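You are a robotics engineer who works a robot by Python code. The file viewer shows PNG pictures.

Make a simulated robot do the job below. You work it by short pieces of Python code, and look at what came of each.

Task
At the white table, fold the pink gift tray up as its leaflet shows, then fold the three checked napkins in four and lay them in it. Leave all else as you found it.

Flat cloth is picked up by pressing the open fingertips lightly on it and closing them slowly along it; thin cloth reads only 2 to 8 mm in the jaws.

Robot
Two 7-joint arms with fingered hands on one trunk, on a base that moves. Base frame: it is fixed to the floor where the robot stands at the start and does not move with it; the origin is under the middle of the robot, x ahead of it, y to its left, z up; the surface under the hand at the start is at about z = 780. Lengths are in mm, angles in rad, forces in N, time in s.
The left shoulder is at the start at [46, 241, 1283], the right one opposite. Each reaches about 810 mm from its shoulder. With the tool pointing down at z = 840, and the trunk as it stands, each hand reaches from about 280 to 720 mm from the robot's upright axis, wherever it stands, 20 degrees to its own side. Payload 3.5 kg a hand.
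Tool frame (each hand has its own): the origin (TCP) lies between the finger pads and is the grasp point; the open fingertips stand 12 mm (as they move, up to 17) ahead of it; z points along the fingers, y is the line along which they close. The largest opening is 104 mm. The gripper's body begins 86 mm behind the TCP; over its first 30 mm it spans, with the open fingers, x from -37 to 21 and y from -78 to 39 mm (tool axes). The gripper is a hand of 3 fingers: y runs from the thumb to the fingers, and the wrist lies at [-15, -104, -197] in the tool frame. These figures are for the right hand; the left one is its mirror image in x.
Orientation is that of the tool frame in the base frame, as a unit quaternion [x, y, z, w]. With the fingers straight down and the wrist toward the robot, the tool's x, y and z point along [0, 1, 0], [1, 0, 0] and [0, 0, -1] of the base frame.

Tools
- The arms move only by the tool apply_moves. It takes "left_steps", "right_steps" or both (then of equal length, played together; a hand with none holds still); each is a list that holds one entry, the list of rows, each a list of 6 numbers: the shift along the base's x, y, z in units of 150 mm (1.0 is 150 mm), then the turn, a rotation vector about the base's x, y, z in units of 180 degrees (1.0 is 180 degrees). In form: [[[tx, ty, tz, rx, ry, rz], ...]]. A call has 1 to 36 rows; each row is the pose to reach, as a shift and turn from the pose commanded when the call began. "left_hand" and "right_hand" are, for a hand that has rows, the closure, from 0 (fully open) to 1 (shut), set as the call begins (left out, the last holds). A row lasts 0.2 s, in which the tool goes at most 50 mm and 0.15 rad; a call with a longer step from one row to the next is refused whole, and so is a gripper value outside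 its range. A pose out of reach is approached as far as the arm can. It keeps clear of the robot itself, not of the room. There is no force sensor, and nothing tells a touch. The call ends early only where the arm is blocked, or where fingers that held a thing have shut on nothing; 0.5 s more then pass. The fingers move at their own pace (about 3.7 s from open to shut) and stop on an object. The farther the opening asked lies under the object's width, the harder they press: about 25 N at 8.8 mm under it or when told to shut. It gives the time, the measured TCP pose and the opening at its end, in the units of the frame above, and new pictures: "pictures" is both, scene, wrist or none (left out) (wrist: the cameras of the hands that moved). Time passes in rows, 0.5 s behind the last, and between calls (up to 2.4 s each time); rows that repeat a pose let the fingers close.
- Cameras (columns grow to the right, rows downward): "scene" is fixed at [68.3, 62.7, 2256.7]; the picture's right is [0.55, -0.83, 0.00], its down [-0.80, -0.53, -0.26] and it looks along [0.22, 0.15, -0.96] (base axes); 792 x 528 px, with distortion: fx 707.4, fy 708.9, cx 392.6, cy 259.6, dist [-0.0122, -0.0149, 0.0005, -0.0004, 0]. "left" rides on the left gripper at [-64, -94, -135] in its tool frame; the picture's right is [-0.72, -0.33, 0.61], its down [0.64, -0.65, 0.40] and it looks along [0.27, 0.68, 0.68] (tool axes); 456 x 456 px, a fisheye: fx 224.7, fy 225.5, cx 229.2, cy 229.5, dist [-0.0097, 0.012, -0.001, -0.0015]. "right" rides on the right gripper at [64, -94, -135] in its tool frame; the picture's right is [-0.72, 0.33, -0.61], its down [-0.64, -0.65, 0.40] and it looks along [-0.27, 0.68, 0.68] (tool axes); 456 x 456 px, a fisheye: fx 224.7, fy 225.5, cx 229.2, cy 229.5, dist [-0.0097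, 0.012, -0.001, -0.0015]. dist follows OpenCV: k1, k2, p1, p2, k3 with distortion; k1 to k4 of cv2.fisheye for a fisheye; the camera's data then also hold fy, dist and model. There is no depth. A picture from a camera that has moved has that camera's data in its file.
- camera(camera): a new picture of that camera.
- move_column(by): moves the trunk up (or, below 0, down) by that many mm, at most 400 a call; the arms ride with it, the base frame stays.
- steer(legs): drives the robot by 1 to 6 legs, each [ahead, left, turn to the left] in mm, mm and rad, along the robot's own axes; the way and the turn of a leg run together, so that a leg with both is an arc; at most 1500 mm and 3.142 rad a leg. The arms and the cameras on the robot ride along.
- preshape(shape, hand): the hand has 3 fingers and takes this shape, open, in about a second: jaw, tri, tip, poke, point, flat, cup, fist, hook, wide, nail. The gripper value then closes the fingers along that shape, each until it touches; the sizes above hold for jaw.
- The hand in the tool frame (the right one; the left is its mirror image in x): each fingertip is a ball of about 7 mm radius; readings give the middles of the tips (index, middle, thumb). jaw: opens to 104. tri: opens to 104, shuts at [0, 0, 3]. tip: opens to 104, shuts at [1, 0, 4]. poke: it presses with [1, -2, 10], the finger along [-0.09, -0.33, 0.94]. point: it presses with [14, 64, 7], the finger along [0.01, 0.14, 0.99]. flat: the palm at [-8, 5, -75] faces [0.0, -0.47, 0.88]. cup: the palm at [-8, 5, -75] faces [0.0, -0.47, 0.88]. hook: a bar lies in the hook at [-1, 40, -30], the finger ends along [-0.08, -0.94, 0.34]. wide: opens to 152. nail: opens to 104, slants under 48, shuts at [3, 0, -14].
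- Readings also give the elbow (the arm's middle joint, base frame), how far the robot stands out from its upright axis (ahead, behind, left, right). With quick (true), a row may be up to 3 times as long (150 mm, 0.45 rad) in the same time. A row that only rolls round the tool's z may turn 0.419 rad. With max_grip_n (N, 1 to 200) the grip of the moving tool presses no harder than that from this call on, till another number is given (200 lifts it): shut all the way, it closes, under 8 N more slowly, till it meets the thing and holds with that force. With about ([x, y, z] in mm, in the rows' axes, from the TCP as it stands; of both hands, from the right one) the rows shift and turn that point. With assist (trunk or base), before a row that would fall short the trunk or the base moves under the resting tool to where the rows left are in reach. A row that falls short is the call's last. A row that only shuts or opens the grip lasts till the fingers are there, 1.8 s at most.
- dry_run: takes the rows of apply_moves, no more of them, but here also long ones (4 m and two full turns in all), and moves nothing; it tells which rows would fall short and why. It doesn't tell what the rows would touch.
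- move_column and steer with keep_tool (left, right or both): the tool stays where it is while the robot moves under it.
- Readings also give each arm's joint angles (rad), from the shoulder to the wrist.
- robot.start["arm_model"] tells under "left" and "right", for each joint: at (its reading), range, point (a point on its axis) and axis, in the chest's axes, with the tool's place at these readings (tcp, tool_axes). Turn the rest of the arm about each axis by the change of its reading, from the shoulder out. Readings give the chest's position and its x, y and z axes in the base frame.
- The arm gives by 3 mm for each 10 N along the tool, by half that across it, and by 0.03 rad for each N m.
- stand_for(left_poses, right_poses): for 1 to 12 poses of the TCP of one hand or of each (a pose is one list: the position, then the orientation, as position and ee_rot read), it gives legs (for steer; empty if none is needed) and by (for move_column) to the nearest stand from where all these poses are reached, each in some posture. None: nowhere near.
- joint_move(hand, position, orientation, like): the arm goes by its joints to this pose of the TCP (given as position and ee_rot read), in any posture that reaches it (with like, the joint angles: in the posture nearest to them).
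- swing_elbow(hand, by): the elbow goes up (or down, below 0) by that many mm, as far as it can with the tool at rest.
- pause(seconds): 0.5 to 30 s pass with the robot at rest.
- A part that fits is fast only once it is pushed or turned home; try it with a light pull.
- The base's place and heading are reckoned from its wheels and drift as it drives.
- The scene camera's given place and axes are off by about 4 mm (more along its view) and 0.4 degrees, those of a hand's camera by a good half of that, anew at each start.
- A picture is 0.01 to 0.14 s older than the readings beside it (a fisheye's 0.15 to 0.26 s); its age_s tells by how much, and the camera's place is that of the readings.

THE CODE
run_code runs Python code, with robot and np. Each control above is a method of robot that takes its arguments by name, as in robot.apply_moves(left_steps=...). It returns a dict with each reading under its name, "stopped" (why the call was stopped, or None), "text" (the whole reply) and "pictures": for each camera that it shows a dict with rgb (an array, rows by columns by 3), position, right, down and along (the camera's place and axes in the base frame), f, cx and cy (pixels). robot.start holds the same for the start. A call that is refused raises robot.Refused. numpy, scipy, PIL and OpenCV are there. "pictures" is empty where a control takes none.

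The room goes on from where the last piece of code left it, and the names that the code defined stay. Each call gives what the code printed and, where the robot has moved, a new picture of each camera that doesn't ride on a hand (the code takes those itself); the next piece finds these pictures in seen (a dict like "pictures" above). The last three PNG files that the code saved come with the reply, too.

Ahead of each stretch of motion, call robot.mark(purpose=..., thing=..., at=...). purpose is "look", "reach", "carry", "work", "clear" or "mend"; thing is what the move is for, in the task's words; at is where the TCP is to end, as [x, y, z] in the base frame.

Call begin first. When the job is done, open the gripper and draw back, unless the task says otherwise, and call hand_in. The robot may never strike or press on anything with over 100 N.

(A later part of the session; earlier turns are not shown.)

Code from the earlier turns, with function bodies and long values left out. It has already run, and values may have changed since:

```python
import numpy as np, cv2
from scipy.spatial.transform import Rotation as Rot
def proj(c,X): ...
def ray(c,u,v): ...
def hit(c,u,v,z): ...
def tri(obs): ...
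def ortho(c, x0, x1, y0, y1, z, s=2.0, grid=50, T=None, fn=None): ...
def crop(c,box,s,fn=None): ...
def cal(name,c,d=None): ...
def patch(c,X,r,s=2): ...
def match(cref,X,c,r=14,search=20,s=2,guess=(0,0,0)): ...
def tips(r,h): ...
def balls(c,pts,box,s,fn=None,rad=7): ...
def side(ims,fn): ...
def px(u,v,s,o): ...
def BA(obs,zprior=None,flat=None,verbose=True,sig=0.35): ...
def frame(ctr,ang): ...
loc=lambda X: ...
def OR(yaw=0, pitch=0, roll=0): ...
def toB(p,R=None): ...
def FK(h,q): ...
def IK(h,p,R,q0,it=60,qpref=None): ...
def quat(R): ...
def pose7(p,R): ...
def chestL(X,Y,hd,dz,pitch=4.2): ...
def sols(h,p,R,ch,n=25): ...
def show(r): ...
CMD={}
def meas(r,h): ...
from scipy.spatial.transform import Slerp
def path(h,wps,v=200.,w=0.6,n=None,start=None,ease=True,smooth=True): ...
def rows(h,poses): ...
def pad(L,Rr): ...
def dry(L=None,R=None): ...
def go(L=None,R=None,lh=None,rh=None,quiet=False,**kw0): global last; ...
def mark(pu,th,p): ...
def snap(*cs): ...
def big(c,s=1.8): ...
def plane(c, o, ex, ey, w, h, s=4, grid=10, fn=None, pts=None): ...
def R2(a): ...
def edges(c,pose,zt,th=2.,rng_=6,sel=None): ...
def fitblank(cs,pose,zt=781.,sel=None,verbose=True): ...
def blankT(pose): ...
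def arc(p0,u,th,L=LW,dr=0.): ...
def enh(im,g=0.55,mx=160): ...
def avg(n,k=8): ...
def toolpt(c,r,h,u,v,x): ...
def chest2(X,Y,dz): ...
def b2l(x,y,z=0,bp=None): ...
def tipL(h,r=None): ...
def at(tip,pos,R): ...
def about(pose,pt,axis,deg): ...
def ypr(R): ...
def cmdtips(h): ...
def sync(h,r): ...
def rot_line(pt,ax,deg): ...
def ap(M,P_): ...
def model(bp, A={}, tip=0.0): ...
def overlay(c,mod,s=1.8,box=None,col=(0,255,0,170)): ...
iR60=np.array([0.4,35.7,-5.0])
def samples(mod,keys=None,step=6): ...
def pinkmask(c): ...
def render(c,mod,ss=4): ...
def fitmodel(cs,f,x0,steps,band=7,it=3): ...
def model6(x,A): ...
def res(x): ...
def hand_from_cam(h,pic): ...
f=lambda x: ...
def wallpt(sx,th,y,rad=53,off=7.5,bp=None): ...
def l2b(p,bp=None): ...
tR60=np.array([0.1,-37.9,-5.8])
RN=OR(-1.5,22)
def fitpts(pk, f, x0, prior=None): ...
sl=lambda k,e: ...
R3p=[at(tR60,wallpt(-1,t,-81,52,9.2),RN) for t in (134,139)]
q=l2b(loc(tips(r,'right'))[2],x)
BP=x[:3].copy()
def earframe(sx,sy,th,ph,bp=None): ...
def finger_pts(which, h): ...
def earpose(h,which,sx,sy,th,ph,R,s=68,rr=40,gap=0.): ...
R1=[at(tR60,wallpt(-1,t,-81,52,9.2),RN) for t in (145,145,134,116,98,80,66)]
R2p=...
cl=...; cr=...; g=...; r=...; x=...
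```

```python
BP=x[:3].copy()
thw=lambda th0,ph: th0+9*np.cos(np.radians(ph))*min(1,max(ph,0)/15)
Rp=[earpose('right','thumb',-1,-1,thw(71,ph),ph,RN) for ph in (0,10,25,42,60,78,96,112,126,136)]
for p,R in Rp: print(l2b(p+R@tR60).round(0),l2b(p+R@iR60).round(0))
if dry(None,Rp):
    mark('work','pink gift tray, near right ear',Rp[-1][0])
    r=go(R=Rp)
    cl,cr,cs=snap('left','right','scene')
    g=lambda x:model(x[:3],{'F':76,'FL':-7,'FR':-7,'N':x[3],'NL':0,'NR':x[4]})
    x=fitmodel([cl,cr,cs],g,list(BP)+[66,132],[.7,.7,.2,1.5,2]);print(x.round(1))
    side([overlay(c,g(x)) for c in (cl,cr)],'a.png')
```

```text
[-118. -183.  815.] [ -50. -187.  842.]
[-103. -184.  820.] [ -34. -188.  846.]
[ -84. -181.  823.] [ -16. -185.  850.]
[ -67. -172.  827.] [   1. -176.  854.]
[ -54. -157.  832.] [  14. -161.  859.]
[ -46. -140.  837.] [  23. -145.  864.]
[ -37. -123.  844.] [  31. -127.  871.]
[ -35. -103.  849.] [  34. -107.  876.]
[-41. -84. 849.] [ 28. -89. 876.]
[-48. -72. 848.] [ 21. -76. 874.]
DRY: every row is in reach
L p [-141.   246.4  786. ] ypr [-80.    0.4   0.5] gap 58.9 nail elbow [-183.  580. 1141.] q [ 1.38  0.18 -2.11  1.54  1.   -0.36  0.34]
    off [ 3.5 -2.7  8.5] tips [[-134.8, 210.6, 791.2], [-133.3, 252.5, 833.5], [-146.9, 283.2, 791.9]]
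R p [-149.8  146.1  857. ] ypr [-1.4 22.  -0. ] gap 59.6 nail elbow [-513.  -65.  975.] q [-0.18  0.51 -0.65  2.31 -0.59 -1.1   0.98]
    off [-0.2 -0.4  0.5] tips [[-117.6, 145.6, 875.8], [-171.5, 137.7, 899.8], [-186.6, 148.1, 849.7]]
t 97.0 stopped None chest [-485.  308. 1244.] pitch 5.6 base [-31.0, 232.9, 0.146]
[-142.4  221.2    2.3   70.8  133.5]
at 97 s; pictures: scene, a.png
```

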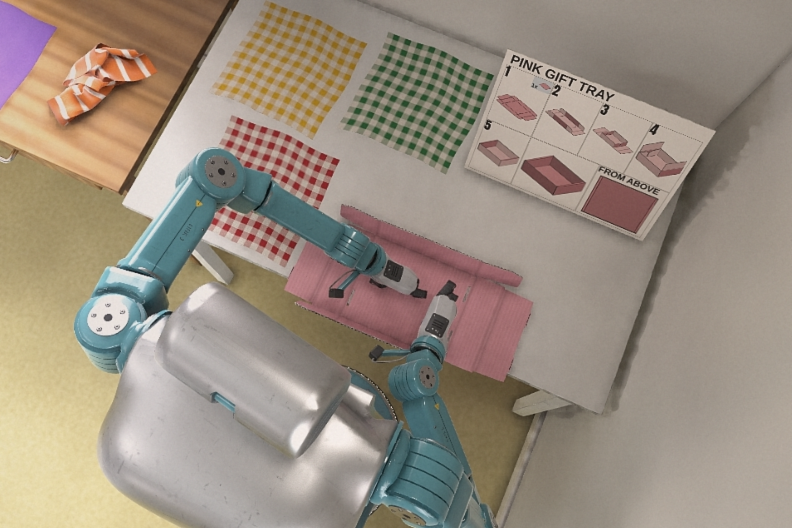

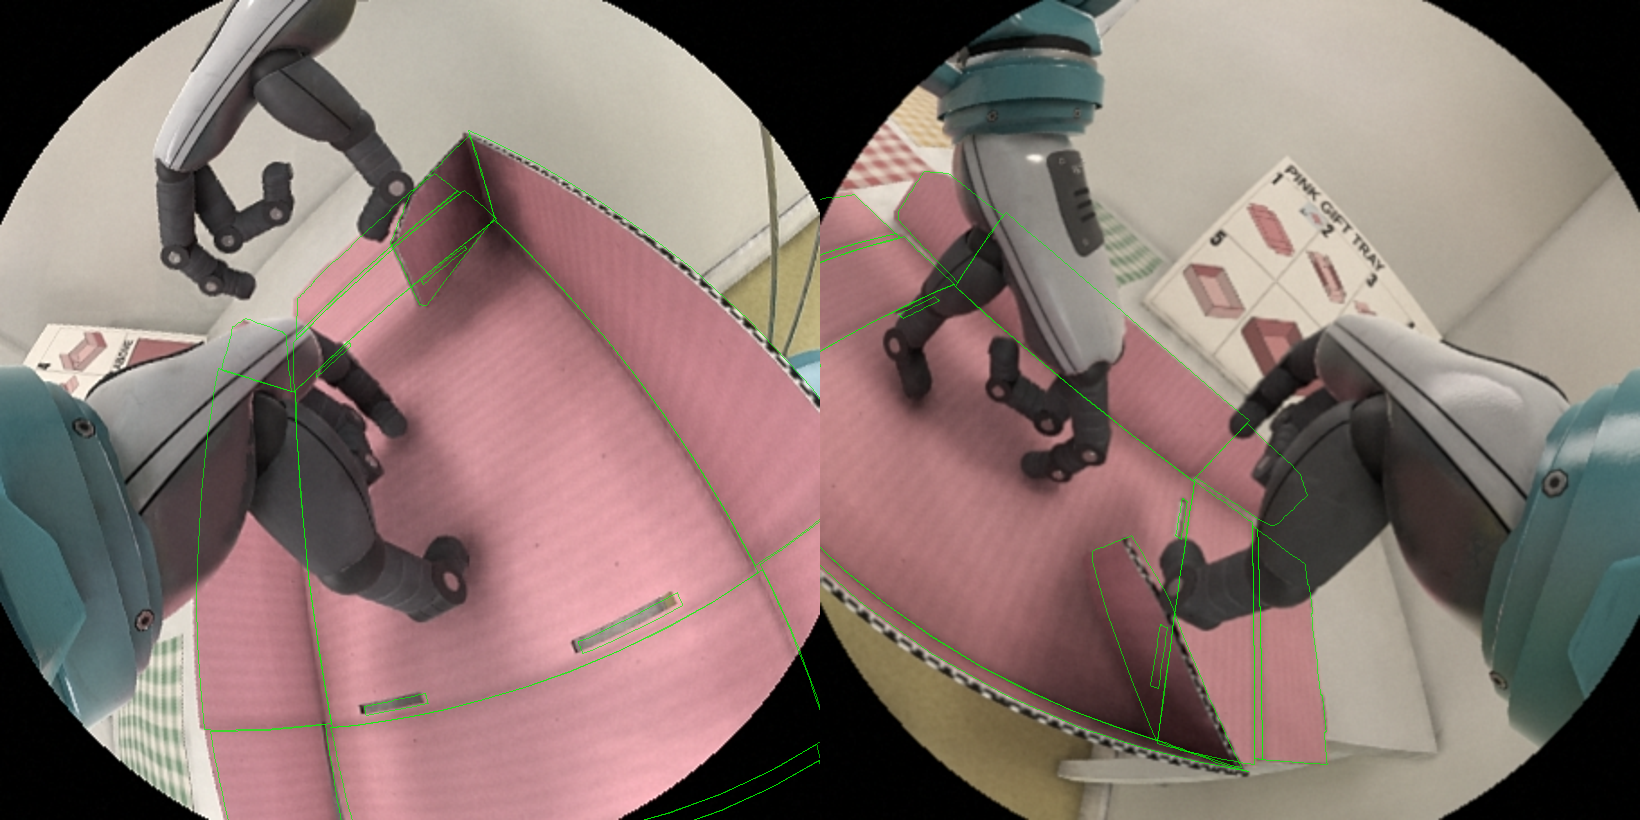

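```python
RF=OR(2,-22)
R1=[earpose('right','thumb',-1,-1,71,ph,RN,rr=38) for ph in (140,146)]
mark('work','pink gift tray, near right ear',R1[-1][0])
r=go(R=R1,quiet=True);print(meas(r,'right')[0]-CMD['right'][0])
cl,cr=snap('left','right')
x=fitmodel([cl,cr],g,list(BP)+[71,143],[.7,.7,.2,1.5,2]);print(x.round(1))
a=overlay(cr,g(x))
R1=[earpose('right','thumb',-1,-1,71,ph,RN,rr=38) for ph in (138,120,100,80,66)]
R2p=path('right',[at(tR60,b2l(-20,-165,845),OR(0,10)),at(iR60,b2l(95,-180,868),OR(2,-12)),at(iR60,b2l(134,-183,852),RF),earpose('right','index',1,-1,76,-7,RF,rr=42,gap=7)],start=R1[-1],v=170,w=.55,n=11)
for p,R in R2p: print(l2b(p+R@tR60).round(0),l2b(p+R@iR60).round(0))
if dry(None,R1+R2p):
    mark('reach','pink gift tray, far right ear',R2p[-1][0])
    r=go(R=R1+R2p)
    cl,cr,cs=snap('left','right','scene')
    x=fitmodel([cl,cr,cs],g,list(BP)+[71,82],[.7,.7,.2,1.5,2]);print(x.round(1))
    side([a,overlay(cr,g(x))],'a.png');overlay(cl,g(x)).save('b.png')
```

```text
[ 0.47345607 -0.45232604  0.13131137]
[-141.7  221.5    2.2   66.6  136. ]
[ -46. -154.  837.] [  24. -158.  860.]
[ -31. -161.  841.] [  40. -164.  858.]
[ -18. -166.  846.] [  54. -168.  857.]
[  -9. -170.  854.] [  65. -172.  859.]
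[  -0. -174.  865.] [  73. -175.  863.]
[   9. -177.  876.] [  82. -178.  868.]
[  20. -180.  883.] [  93. -180.  868.]
[  43. -182.  885.] [ 113. -182.  864.]
[  65. -183.  881.] [ 134. -183.  854.]
[  65. -182.  861.] [ 133. -182.  833.]
[  61. -181.  844.] [ 129. -181.  815.]
DRY: every row is in reach
L p [-141.2  247.3  785.3] ypr [-79.5   1.2   0.3] gap 58.8 nail elbow [-185.  585. 1138.] q [ 1.36  0.19 -2.1   1.54  0.98 -0.35  0.34]
    off [ 3.3 -1.8  7.8] tips [[-134.7, 211.6, 791.0], [-133.4, 254.2, 832.7], [-147.8, 282.8, 791.7]]
R p [-41.4  43.2 824. ] ypr [  2.1 -22.   -0.1] gap 59.8 nail elbow [-314.  -94. 1034.] q [ 0.62  0.63 -0.64  1.59  0.67 -1.46  0.49]
    off [ 0.1 -0.9  0. ] tips [[-5.1, 44.8, 815.1], [-26.8, 34.9, 869.7], [-74.0, 42.2, 843.5]]
t 101.6 stopped None chest [-485.  308. 1245.] pitch 5.6 base [-31.0, 233.0, 0.146]
[-141.5  221.2    2.2   65.3   73.1]
at 102 s; pictures: scene, a.png, b.png
```

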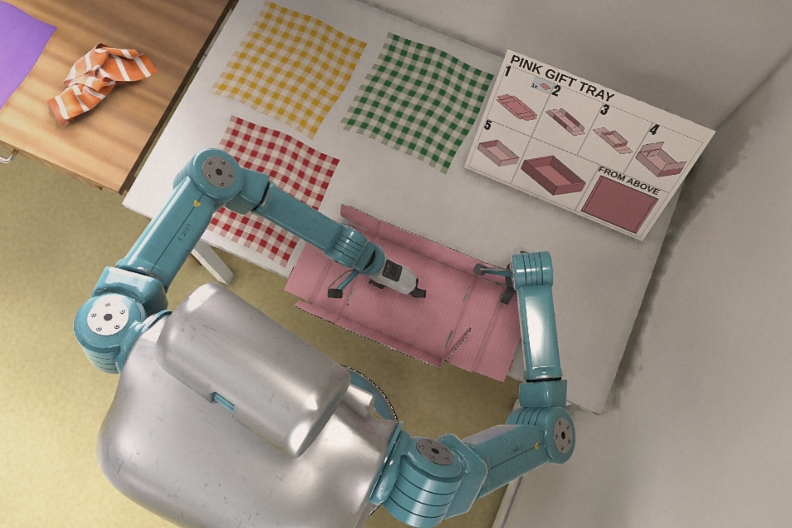

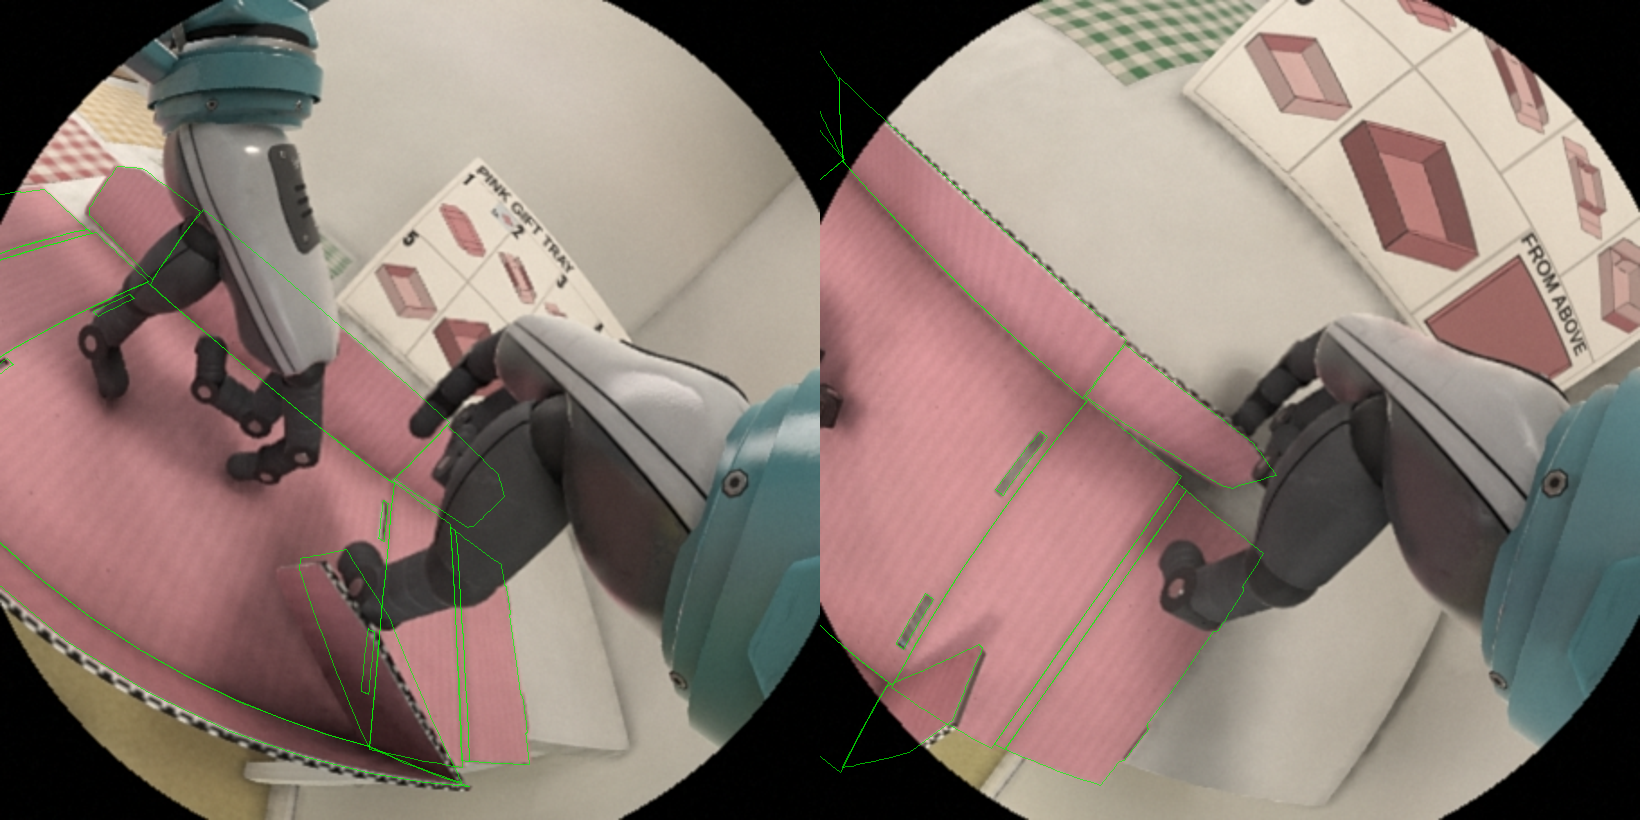

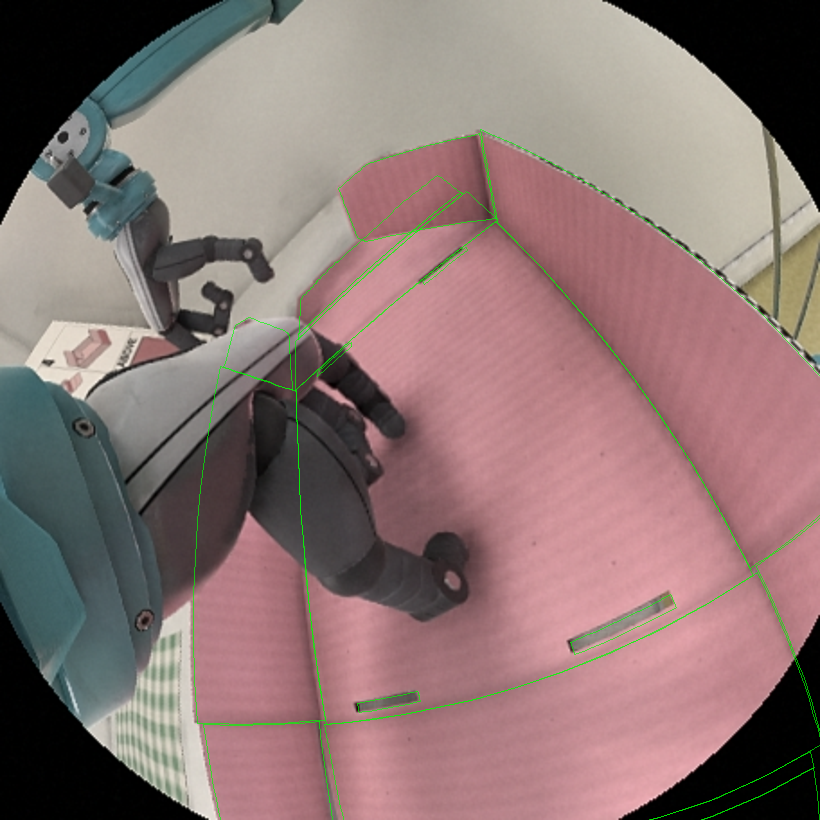

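```python
BP=x[:3].copy()
RF2=OR(2,-31)
Rs=Slerp([0,1],Rot.from_matrix([RF,RF2]))
Rp=[earpose('right','index',1,-1,76,ph,Rs(min(1,i/3)).as_matrix(),rr=38) for i,ph in enumerate((-6,8,24,42,60,78,96,112,126,136,140))]
for p,R in Rp: print(l2b(p+R@tR60).round(0),l2b(p+R@iR60).round(0))
if dry(None,Rp):
    mark('work','pink gift tray, far right ear',Rp[-1][0])
    r=go(R=Rp)
    cl,cr,cs=snap('left','right','scene')
    g=lambda x:model(x[:3],{'F':x[3],'FL':-7,'FR':x[4],'N':65,'NL':0,'NR':73})
    x=fitmodel([cl,cr,cs],g,list(BP)+[74,136],[.7,.7,.2,1.5,2]);print(x.round(1))
    side([overlay(c,g(x)) for c in (cl,cr)],'a.png')
```

```text
[  52. -182.  842.] [ 120. -182.  813.]
[  37. -184.  849.] [ 104. -183.  817.]
[  21. -180.  857.] [  86. -180.  822.]
[   4. -171.  865.] [  67. -171.  827.]
[ -10. -156.  869.] [  52. -156.  830.]
[ -21. -137.  871.] [  42. -137.  833.]
[ -32. -120.  874.] [  31. -120.  836.]
[ -38. -102.  876.] [  25. -102.  837.]
[-35. -86. 875.] [ 28. -85. 836.]
[-30. -74. 874.] [ 32. -74. 835.]
[-28. -69. 873.] [ 35. -69. 835.]
DRY: every row is in reach
L p [-141.1  247.1  785.1] ypr [-79.4   1.1   0.3] gap 58.5 nail elbow [-185.  585. 1138.] q [ 1.36  0.19 -2.1   1.54  0.98 -0.35  0.35]
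    off [ 3.4 -2.   7.6] tips [[-134.6, 211.4, 790.7], [-133.4, 253.9, 832.6], [-147.8, 282.5, 791.6]]
R p [-136.7  151.2  848.6] ypr [  2.1 -30.9  -0.1] gap 59.9 nail elbow [-316.  -56. 1009.] q [ 0.58  0.49 -0.74  1.89  0.63 -1.8   0.8 ]
    off [ 0.5 -0.6 -0.1] tips [[-102.2, 152.7, 834.2], [-115.3, 143.2, 891.6], [-166.0, 150.4, 872.9]]
t 104.1 stopped None chest [-485.  308. 1245.] pitch 5.6 base [-31.0, 233.0, 0.146]
[-141.2  223.7    2.4   75.4  144.7]
at 104 s; pictures: scene, a.png
```

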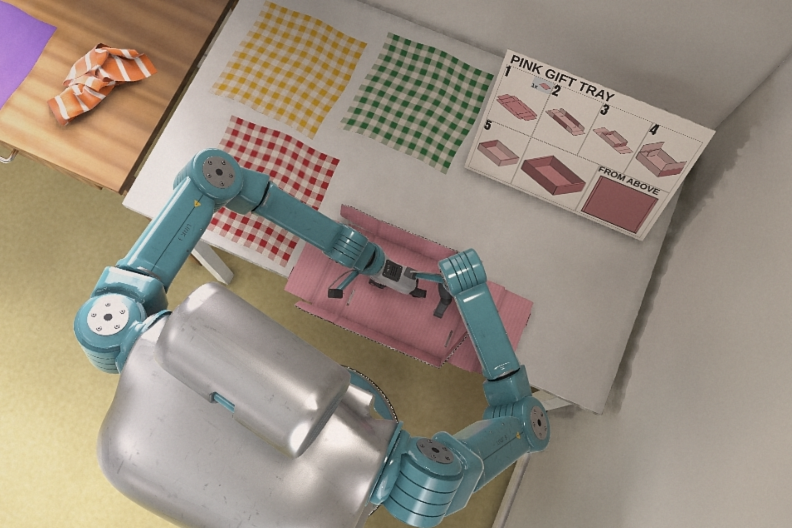

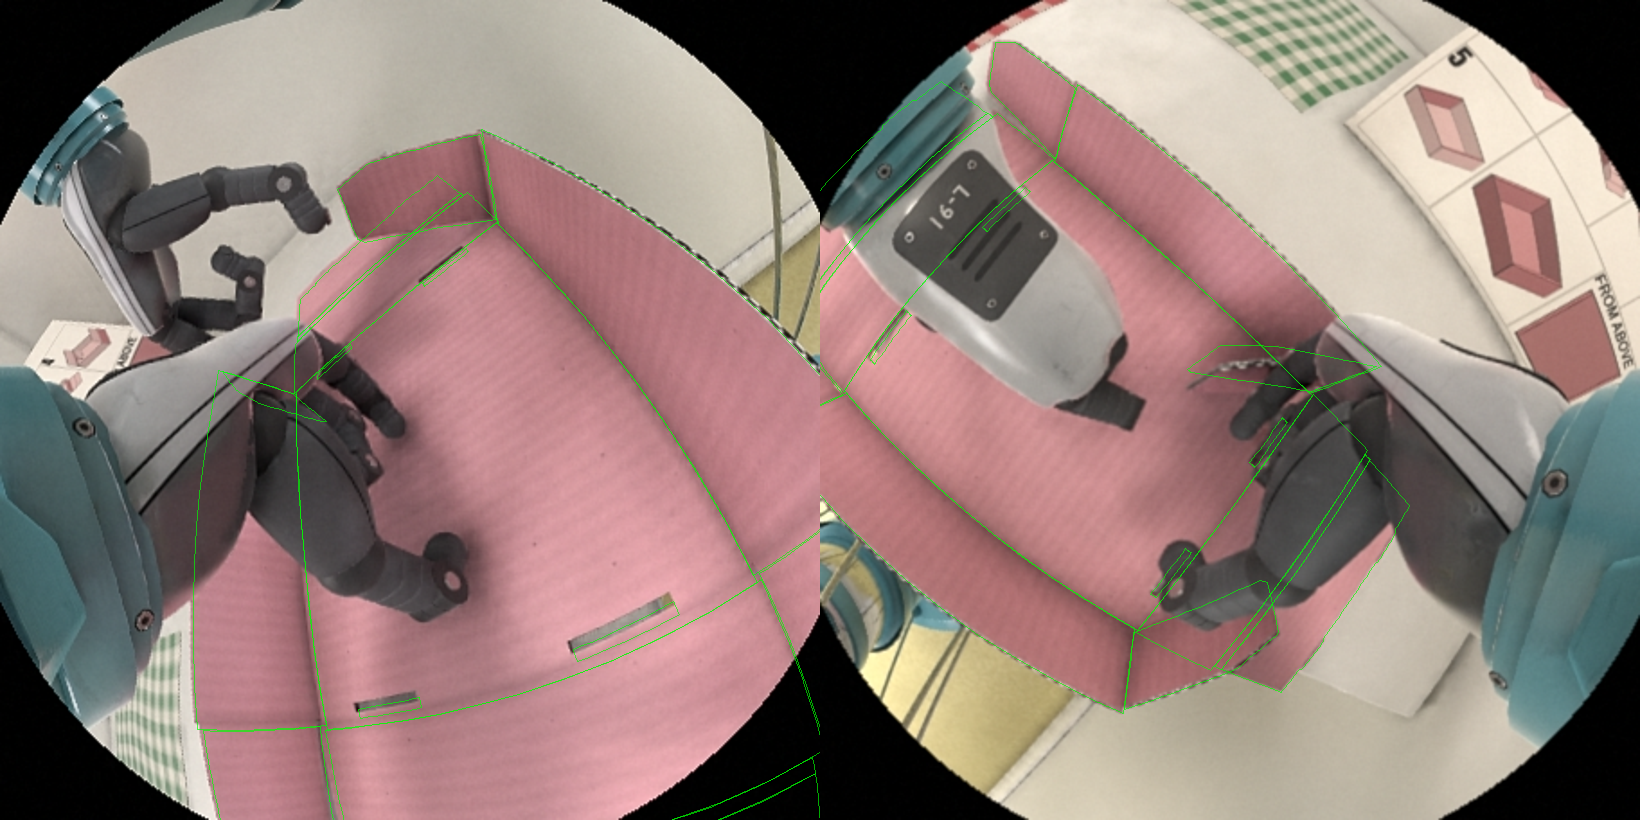

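```python
BP=np.array([-141.4,221.5,2.3])
HR=OR(82)
RFL=OR(2,-22)
R1=[earpose('right','index',1,-1,75,ph,RF2,rr=38) for ph in (134,118,100,82,68)]
R2p=path('right',[at(iR60,b2l(46,-150,875),OR(8,-24)),(b2l(0,-100,885),OR(50,-8)),(b2l(3,-62,850),HR),(b2l(3,-60,800),HR),(b2l(3,-60,779.5),HR)],start=R1[-1],v=150,w=.6)
Rp=R1+R2p
Lp=path('left',[(b2l(0,37,805),None),(b2l(10,70,865),OR(-70,-4)),at(iR60,b2l(95,170,872),OR(-15,-15)),at(iR60,b2l(134,183,855),RFL),earpose('left','index',1,1,75,-7,RFL,rr=40,gap=7)],v=150,w=.55,n=len(Rp)-2)
print(len(Rp),len(Lp))
for (p,R),(p2,R2_) in zip(*pad(Lp,Rp)[:2]): print('L',l2b(p+R@tR60).round(0),l2b(p+R@iR60).round(0),' R',l2b(p2+R2_@tR60).round(0),l2b(p2+R2_@iR60).round(0))
dry(Lp,Rp)
```

```text
22 20
L [ -6.  69. 796.] [  4.  -4. 795.]  R [-30. -76. 875.] [ 33. -76. 836.]
L [ -5.  78. 821.] [  7.   6. 820.]  R [-36. -95. 877.] [ 27. -95. 838.]
L [ -4.  90. 851.] [ 13.  19. 847.]  R [ -33. -115.  876.] [  30. -115.  837.]
L [ -2. 103. 871.] [ 20.  32. 866.]  R [ -23. -132.  873.] [  40. -132.  835.]
L [ -1. 114. 876.] [ 27.  46. 869.]  R [ -14. -147.  871.] [  48. -148.  832.]
L [  0. 125. 879.] [ 34.  60. 870.]  R [ -17. -152.  887.] [  47. -149.  851.]
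L [  2. 137. 881.] [ 41.  75. 871.]  R [ -21. -157.  906.] [  46. -150.  875.]
L [  3. 149. 883.] [ 48.  91. 872.]  R [ -23. -159.  904.] [  43. -144.  876.]
L [  5. 160. 885.] [ 55. 107. 873.]  R [ -25. -156.  903.] [  40. -134.  878.]
L [  8. 170. 887.] [ 62. 122. 873.]  R [ -27. -152.  902.] [  37. -122.  879.]
L [ 11. 179. 888.] [ 69. 136. 873.]  R [ -28. -145.  900.] [  33. -109.  881.]
L [ 14. 185. 890.] [ 76. 149. 873.]  R [ -28. -139.  899.] [ 30. -96. 882.]
L [ 19. 190. 891.] [ 83. 159. 873.]  R [ -27. -132.  897.] [ 26. -83. 884.]
L [ 24. 191. 891.] [ 91. 167. 872.]  R [ -24. -127.  896.] [ 24. -72. 885.]
L [ 32. 190. 892.] [100. 172. 871.]  R [ -21. -121.  893.] [ 21. -61. 884.]
L [ 46. 188. 891.] [115. 176. 867.]  R [ -17. -114.  887.] [ 18. -50. 880.]
L [ 60. 186. 888.] [129. 180. 862.]  R [ -12. -107.  879.] [ 16. -39. 874.]
L [ 66. 183. 882.] [134. 183. 854.]  R [  -8. -102.  868.] [ 13. -31. 865.]
L [ 64. 182. 858.] [132. 182. 829.]  R [ -4. -99. 856.] [  9. -27. 855.]
L [ 61. 181. 841.] [129. 181. 813.]  R [ -4. -98. 830.] [  9. -25. 830.]
L [ 61. 181. 841.] [129. 181. 813.]  R [ -4. -97. 799.] [  9. -25. 799.]
L [ 61. 181. 841.] [129. 181. 813.]  R [ -4. -97. 785.] [  9. -25. 784.]
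DRY: every row is in reach
at 104 s; pictures: scene
```

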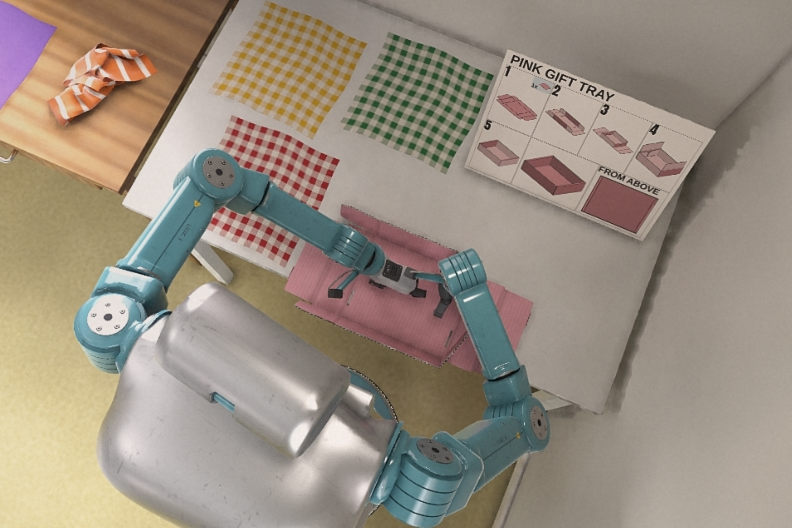

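```python
R2p=path('right',[at(iR60,b2l(46,-150,875),OR(8,-24)),(b2l(0,-100,885),OR(50,-8)),(b2l(3,-62,850),HR),(b2l(3,-60,794),HR)],start=R1[-1],v=150,w=.6)+[(b2l(3,-60,785),HR),(b2l(3,-60,780),HR)]
Lp=path('left',[(b2l(0,37,805),None),(b2l(10,70,865),OR(-70,-4)),at(iR60,b2l(95,170,872),OR(-15,-15)),at(iR60,b2l(134,183,855),RFL),earpose('left','index',1,1,75,-7,RFL,rr=40,gap=7)],v=150,w=.55,n=len(R2p))
mark('work','pink gift tray, far right ear',R1[-1][0])
go(R=R1,quiet=True)
mark('reach','pink gift tray, far left ear',Lp[-1][0])
r=go(Lp,R2p);print(tipL('left'),tipL('right'))
cl,cr,cs=snap('left','right','scene')
g=lambda x:model(x[:3],{'F':x[3],'FL':-7,'FR':x[4],'N':x[5],'NL':0,'NR':73})
x=fitmodel([cl,cr,cs],g,list(BP)+[75,72,65],[.7,.7,.2,1.5,2,1.5]);print(x.round(1))
side([overlay(c,g(x)) for c in (cl,cr)],'a.png')
```

```text
L p [-53.2 405.8 822.9] ypr [  2.4 -21.5   0.4] gap 59.9 nail elbow [-196.  649. 1150.] q [ 1.36  0.42 -1.81  1.54  1.   -1.15  1.35]
    off [1.7 0.2 1.4] tips [[-17.5, 407.3, 814.1], [-40.2, 415.1, 868.7], [-86.6, 404.0, 842.1]]
R p [-135.1  161.9  785.6] ypr [82.  -0.1 -0.3] gap 59.4 nail elbow [-356. -110. 1023.] q [ 0.46  0.7  -0.81  1.74  1.22 -1.03 -0.86]
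    off [0.9 0.3 5.6] tips [[-130.2, 198.2, 791.5], [-127.1, 157.0, 833.4], [-140.6, 124.8, 791.5]]
t 110.4 stopped None chest [-486.  309. 1245.] pitch 5.6 base [-31.0, 233.0, 0.146]
[[ -0.1  36.4  -4.9]
 [  9.1  -4.3 -47.5]
 [ -0.2 -38.2  -5.6]] [[  0.2  36.6  -6. ]
 [ -8.9  -3.9 -47.7]
 [  0.2 -37.6  -5.8]]
[-142.2  223.1    2.7   71.9   66.    66.9]
at 110 s; pictures: scene, a.png
```

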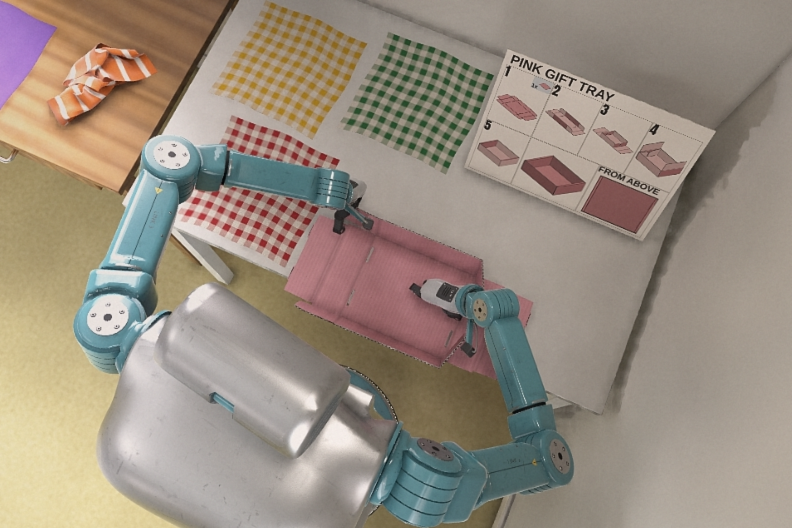

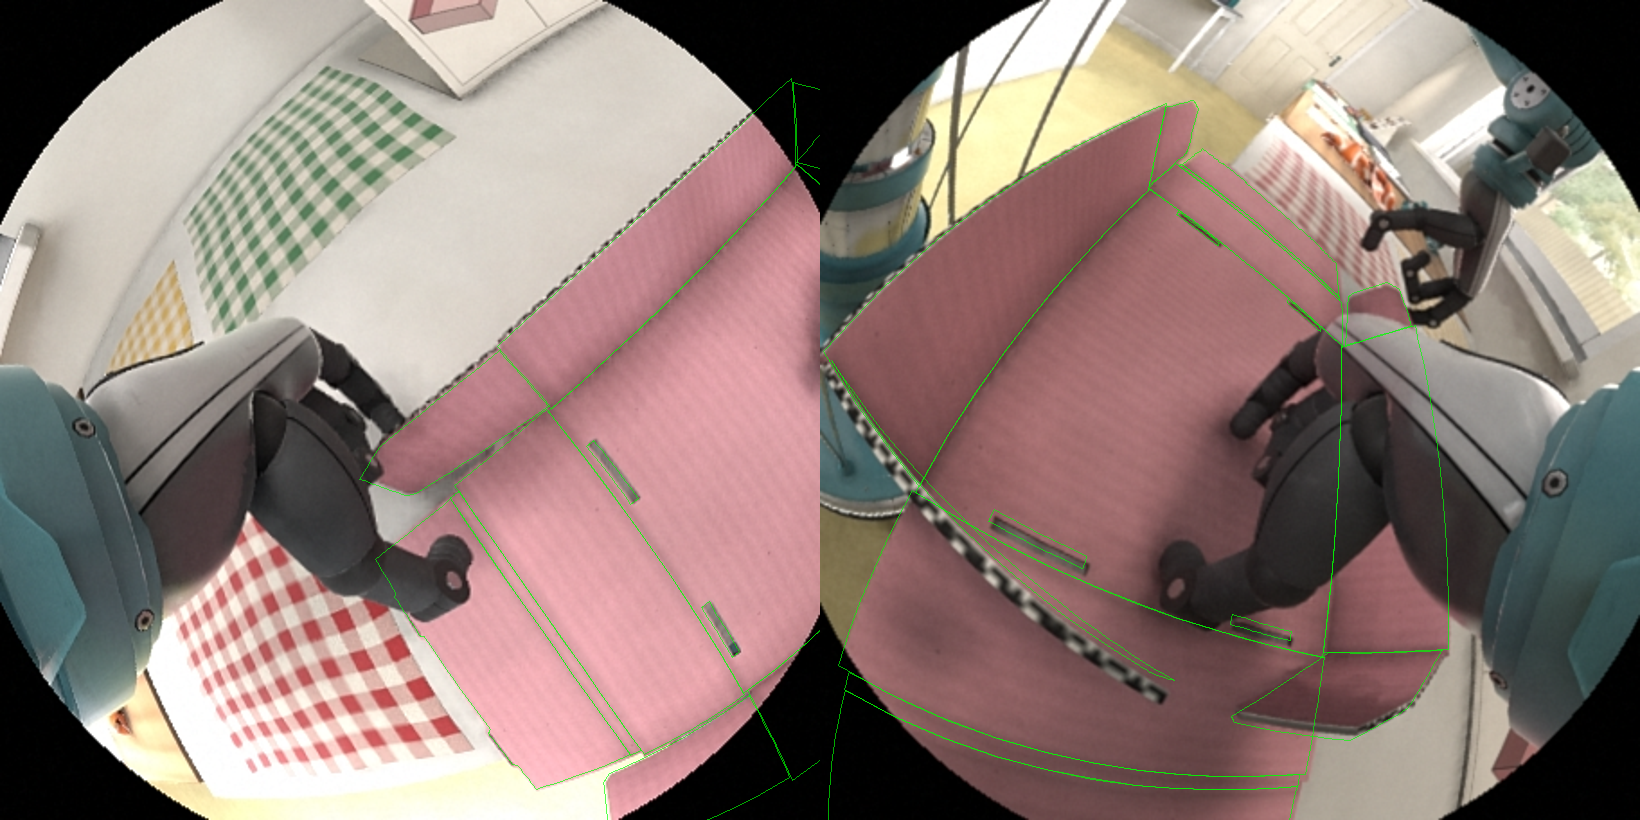

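```python
BP=np.array([-142,222.3,2.6])
CMD['left']=(CMD['left'][0]+[1.3,0.3,1.6],Rot.from_rotvec(0.7*Rot.from_matrix(meas(r,'left')[1]@CMD['left'][1].T).as_rotvec()).as_matrix()@CMD['left'][1])
RNL=OR(2,26)
L1=[earpose('left','index',1,1,75,ph,RFL,rr=38) for ph in (-6,8,24,42,60,78,96,112,126,136,143,143)]
L2=[earpose('left','index',1,1,75,ph,RFL,rr=38) for ph in (136,118,100,82,68)]
L3=path('left',[at(iR60,b2l(30,170,845),OR(2,-14)),at(tR60,b2l(-95,182,868),OR(2,14)),at(tR60,b2l(-136,184,850),RNL),earpose('left','thumb',-1,1,66,0,RNL,rr=40,gap=7)],start=L2[-1],v=170,w=.55,n=12)
for p,R in L3: print(l2b(p+R@tR60).round(0),l2b(p+R@iR60).round(0))
L4=[earpose('left','thumb',-1,1,68,ph,RNL,rr=36) for ph in (0,10,25,42,60,78,96,112,126,136,141)]
if dry(L1+L2+L3) and dry(L3[-3:]+L4):
    mark('work','pink gift tray, far left ear',L1[-1][0])
    r=go(L=L1,quiet=True);print(meas(r,'left')[0]-CMD['left'][0])
    a=big(snap('left'))
    go(L=L2,quiet=True)
    mark('reach','pink gift tray, near left ear',L3[-1][0])
    r=go(L=L3)
    cl,cr,cs=snap('left','right','scene')
    g=lambda x:model(x[:3],{'F':x[3],'FL':x[4],'FR':67,'N':x[5],'NL':0,'NR':71})
    x=fitmodel([cl,cr,cs],g,list(BP)+[75,72,65],[.7,.7,.2,1.5,2,1.5]);print(x.round(1))
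    side([overlay(c,g(x)) for c in (cl,cr)],'a.png');a.save('b.png')
```

```text
[-27. 157. 862.] [ 42. 156. 836.]
[-40. 170. 863.] [ 31. 170. 844.]
[-51. 174. 865.] [ 21. 173. 852.]
[-61. 177. 867.] [ 13. 176. 861.]
[-69. 179. 869.] [  4. 178. 869.]
[-78. 180. 870.] [ -5. 180. 877.]
[-88. 182. 870.] [-15. 181. 883.]
[-101.  182.  866.] [-30. 182. 886.]
[-124.  183.  860.] [-55. 183. 885.]
[-136.  184.  850.] [-69. 184. 882.]
[-133.  184.  827.] [-67. 183. 859.]
[-128.  183.  810.] [-61. 183. 841.]
DRY: left hand would fall short: row 24, 25, 26, 27, 28, 29 (row 24: the arm would meet the robot's body; short by 5.0 mm and 0.052 rad; the last pose is in reach with the trunk moved by 50.0 mm; with assist the robot looks for a place from which the rows are in reach)
at 110 s; pictures: scene
```

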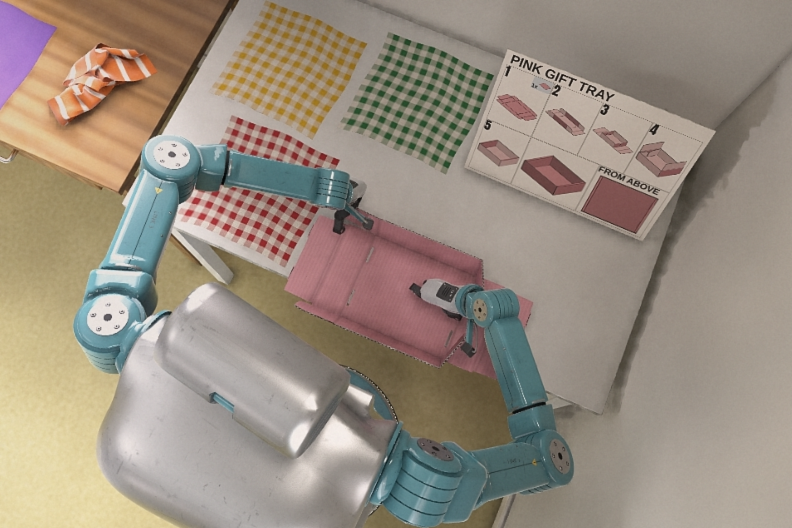

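```python
for yw in (-35,-45,-55):
    RNL=OR(yw,22)
    L3=path('left',[at(iR60,b2l(34,172,848),OR(-3,-16)),at(tR60,b2l(-90,195,870),OR(yw*.8,12)),at(tR60,b2l(-138,186,850),RNL),earpose('left','thumb',-1,1,66,0,RNL,rr=40,gap=7)],start=L2[-1],v=170,w=.55,n=13)
    L4=[earpose('left','thumb',-1,1,68,ph,RNL,rr=38,s=64) for ph in (0,10,25,42,60,78,96,112,126,136,141)]
    ok=dry(L1[::2]+L2+L3+L4)
    if ok: break
print(yw)
for p,R in L3+L4: print(l2b(p+R@tR60).round(0),l2b(p+R@iR60).round(0))
```

```text
DRY: every row is in reach
-35
[-26. 161. 864.] [ 43. 159. 838.]
[-37. 179. 869.] [ 33. 172. 848.]
[-46. 182. 871.] [ 25. 170. 855.]
[-53. 184. 873.] [ 18. 168. 862.]
[-60. 187. 874.] [ 10. 166. 868.]
[-66. 189. 874.] [  3. 164. 874.]
[-73. 191. 873.] [ -6. 162. 878.]
[-81. 193. 872.] [-17. 160. 882.]
[-92. 195. 869.] [-31. 158. 885.]
[-119.  191.  862.] [-61. 152. 883.]
[-138.  186.  851.] [-83. 145. 877.]
[-135.  184.  828.] [-80. 142. 855.]
[-128.  183.  810.] [-73. 141. 837.]
[-119.  179.  812.] [-65. 137. 839.]
[-109.  180.  816.] [-54. 138. 843.]
[-93. 177. 822.] [-39. 135. 849.]
[-77. 169. 829.] [-23. 127. 856.]
[-64. 155. 834.] [ -9. 113. 861.]
[-53. 138. 838.] [  1.  96. 865.]
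[-43. 117. 843.] [ 11.  75. 869.]
[-40.  94. 844.] [ 14.  53. 870.]
[-47.  78. 841.] [  8.  36. 868.]
[-52.  68. 839.] [  3.  26. 866.]
[-55.  63. 838.] [ -0.  22. 865.]
at 110 s; pictures: scene
```

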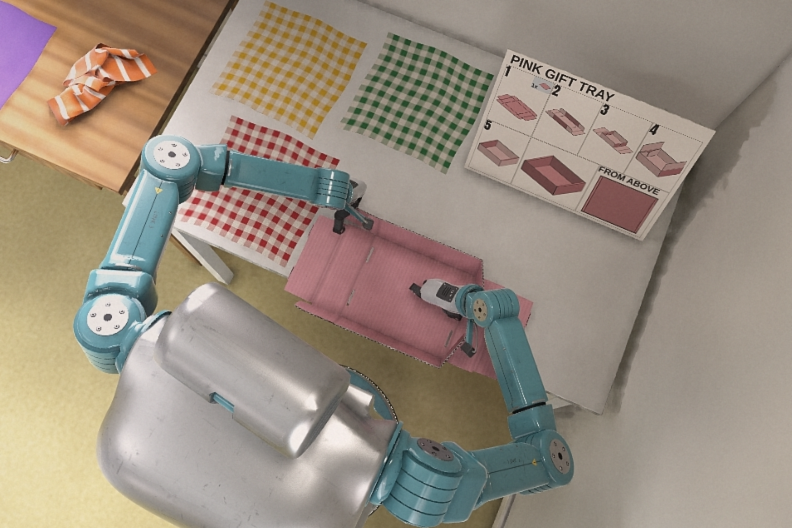

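```python
mark('work','pink gift tray, far left ear',L1[-1][0])
r=go(L=L1,quiet=True);print(meas(r,'left')[0]-CMD['left'][0])
a=big(snap('left'))
go(L=L2,quiet=True)
mark('reach','pink gift tray, near left ear',L3[-1][0])
r=go(L=L3)
cl,cr,cs=snap('left','right','scene')
g=lambda x:model(x[:3],{'F':x[3],'FL':x[4],'FR':67,'N':x[5],'NL':0,'NR':71})
x=fitmodel([cl,cr,cs],g,list(BP)+[75,72,65],[.7,.7,.2,1.5,2,1.5]);print(x.round(1))
side([overlay(c,g(x)) for c in (cl,cr)],'a.png');a.save('b.png')
```

```text
[-0.81292167  0.19288214 -0.27529049]
L p [-247.8  377.3  818.1] ypr [-34.8  22.    0.1] gap 59.4 nail elbow [-307.  736. 1066.] q [ 0.9   0.74 -2.14  2.26 -0.71 -1.18  1.68]
    off [-0.5 -0.5 -0.7] tips [[-221.6, 359.0, 836.3], [-260.5, 397.1, 860.5], [-278.7, 398.6, 809.0]]
R p [-135.4  162.6  785.7] ypr [81.8 -0.1 -0.3] gap 59.6 nail elbow [-356. -110. 1022.] q [ 0.46  0.7  -0.81  1.74  1.21 -1.04 -0.86]
    off [0.6 0.9 5.7] tips [[-130.0, 199.5, 791.3], [-127.4, 157.6, 833.5], [-141.0, 125.4, 791.6]]
t 117.9 stopped None chest [-486.  309. 1244.] pitch 5.6 base [-31.0, 233.0, 0.146]
[-141.1  222.5    2.4   70.1   67.1   66.4]
at 118 s; pictures: scene, a.png, b.png
```

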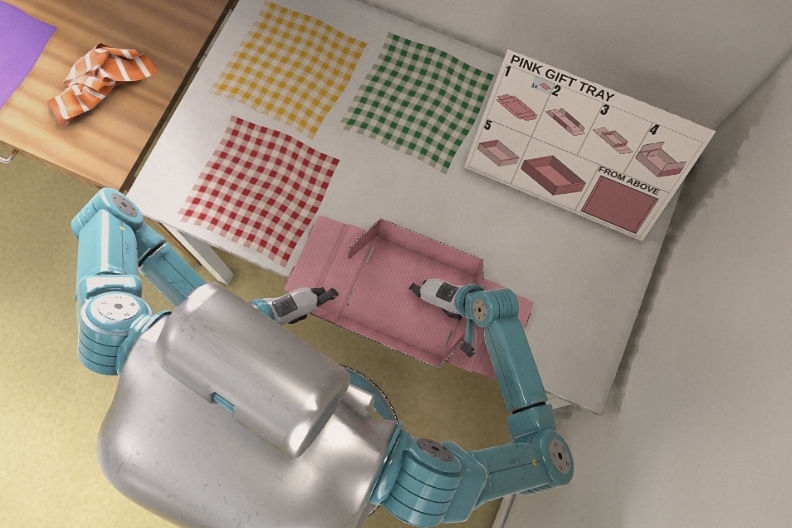

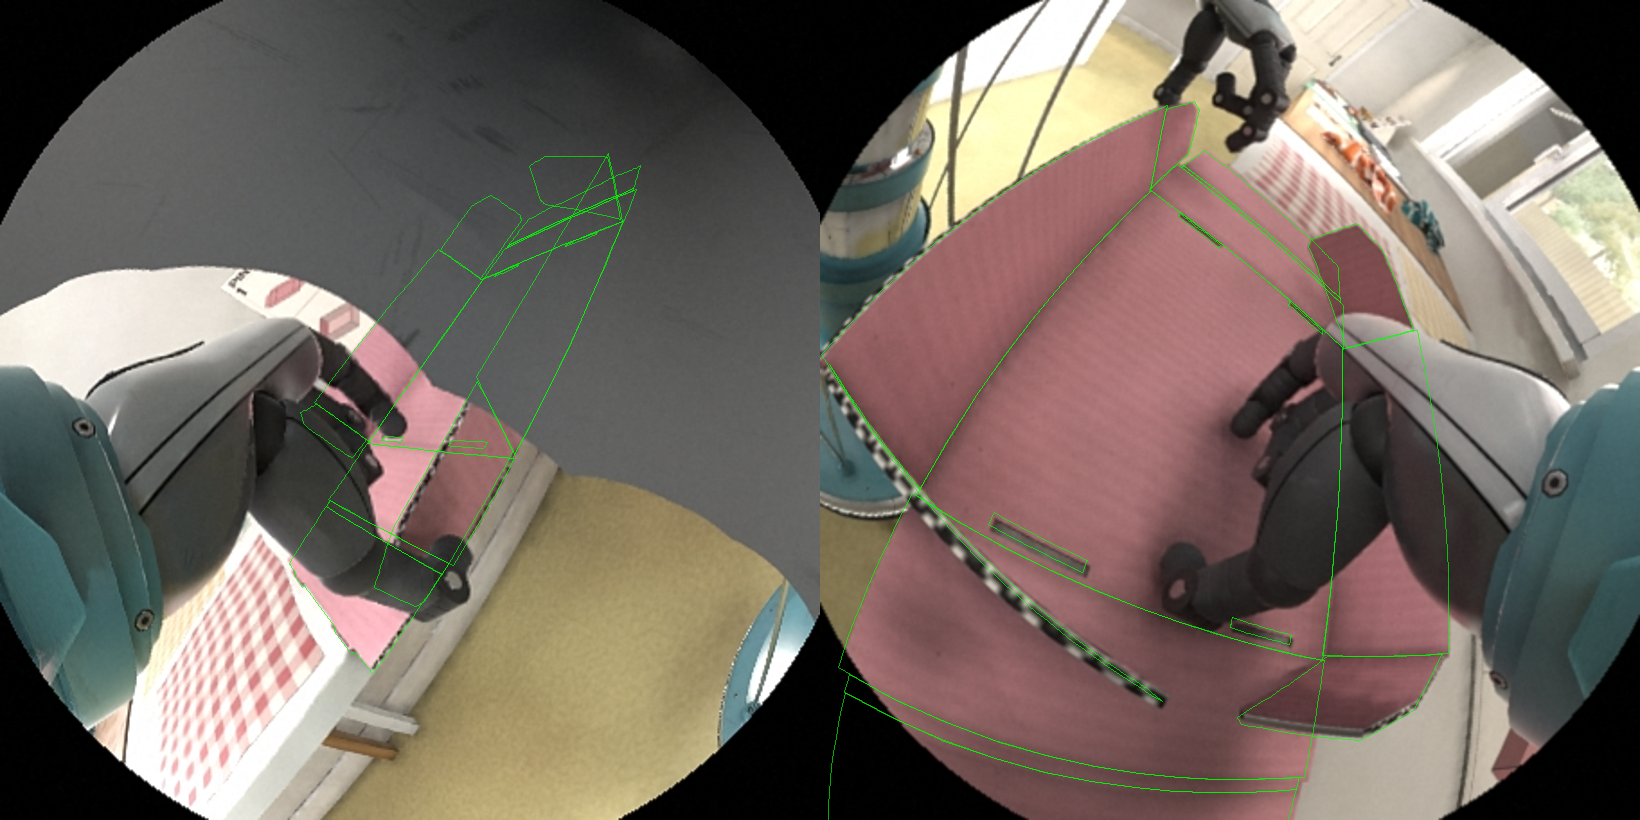

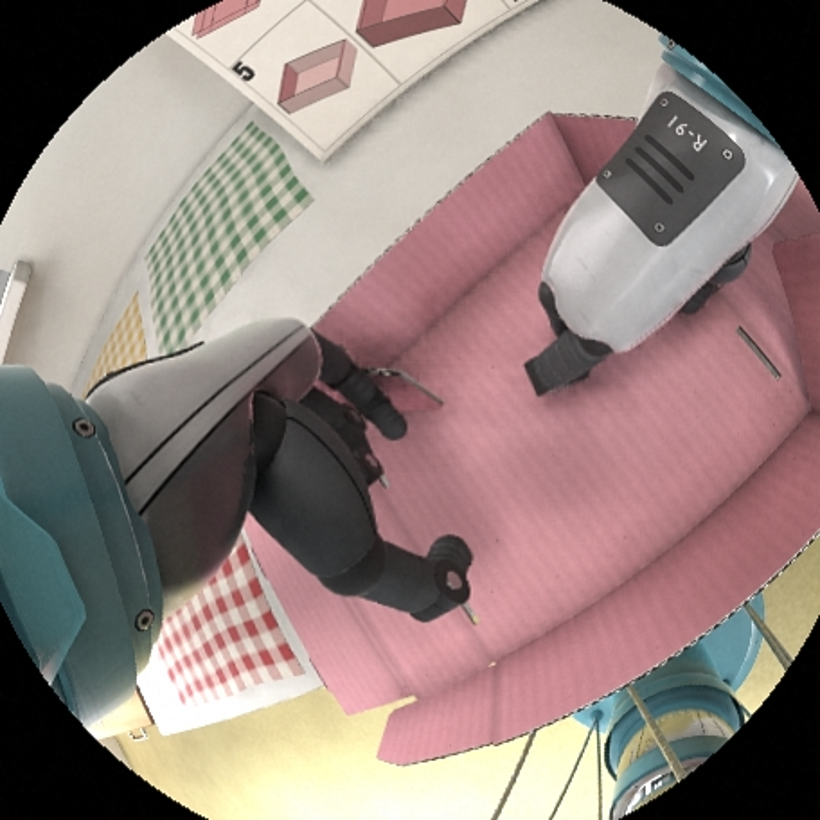

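```python
BP=np.array([-141.3,222.5,2.45])
L4=[earpose('left','thumb',-1,1,68,ph,RNL,rr=38,s=64) for ph in (0,10,25,42,60,78,96,112,126,136,142,142)]
L5=[earpose('left','thumb',-1,1,68,ph,RNL,rr=38,s=64) for ph in (135,118,100,82,66)]
L6=path('left',[at(tR60,b2l(-70,200,852),OR(-48,24)),at(tR60,b2l(-80,245,858),OR(-62,26))],start=L5[-1],v=150)
if dry(L4+L5+L6):
    mark('work','pink gift tray, near left ear',L4[-1][0])
    r=go(L=L4,quiet=True);print(meas(r,'left')[0]-CMD['left'][0])
    a=big(snap('right'))
    mark('reach','pink gift tray, left end wall',L6[-1][0])
    r=go(L=L5+L6)
    cl,cr,cs=snap('left','right','scene')
    g=lambda x:model(x[:3],{'F':x[3],'FL':67,'FR':67,'N':x[5],'NL':x[4],'NR':71})
    x=fitmodel([cl,cr,cs],g,list(BP)+[70,70,65],[.7,.7,.2,1.5,2,1.5]);print(x.round(1))
    side([overlay(c,g(x)) for c in (cl,cr)],'a.png');a.save('b.png')
```

```text
DRY: every row is in reach
[ 0.23847693  0.01765253 -0.29166721]
L p [-215.4  431.6  868.4] ypr [-62.1  26.1  -0.2] gap 59.9 nail elbow [-356.  818. 1158.] q [ 1.11  1.18 -2.    2.23 -1.03 -0.23  1.88]
    off [-0.8  0.2 -1. ] tips [[-201.2, 404.6, 888.8], [-218.9, 457.8, 909.1], [-233.1, 464.0, 857.3]]
R p [-134.8  163.   786.1] ypr [81.8  0.1 -0.3] gap 60.1 nail elbow [-356. -110. 1022.] q [ 0.46  0.7  -0.81  1.74  1.22 -1.03 -0.86]
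    off [1.2 1.4 6.1] tips [[-129.5, 199.9, 791.9], [-126.9, 157.8, 833.8], [-140.4, 125.8, 791.8]]
t 123.1 stopped None chest [-486.  309. 1245.] pitch 5.6 base [-31.0, 233.0, 0.146]
[-141.2  221.     2.5   71.    76.8   67.5]
at 123 s; pictures: scene, a.png, b.png
```

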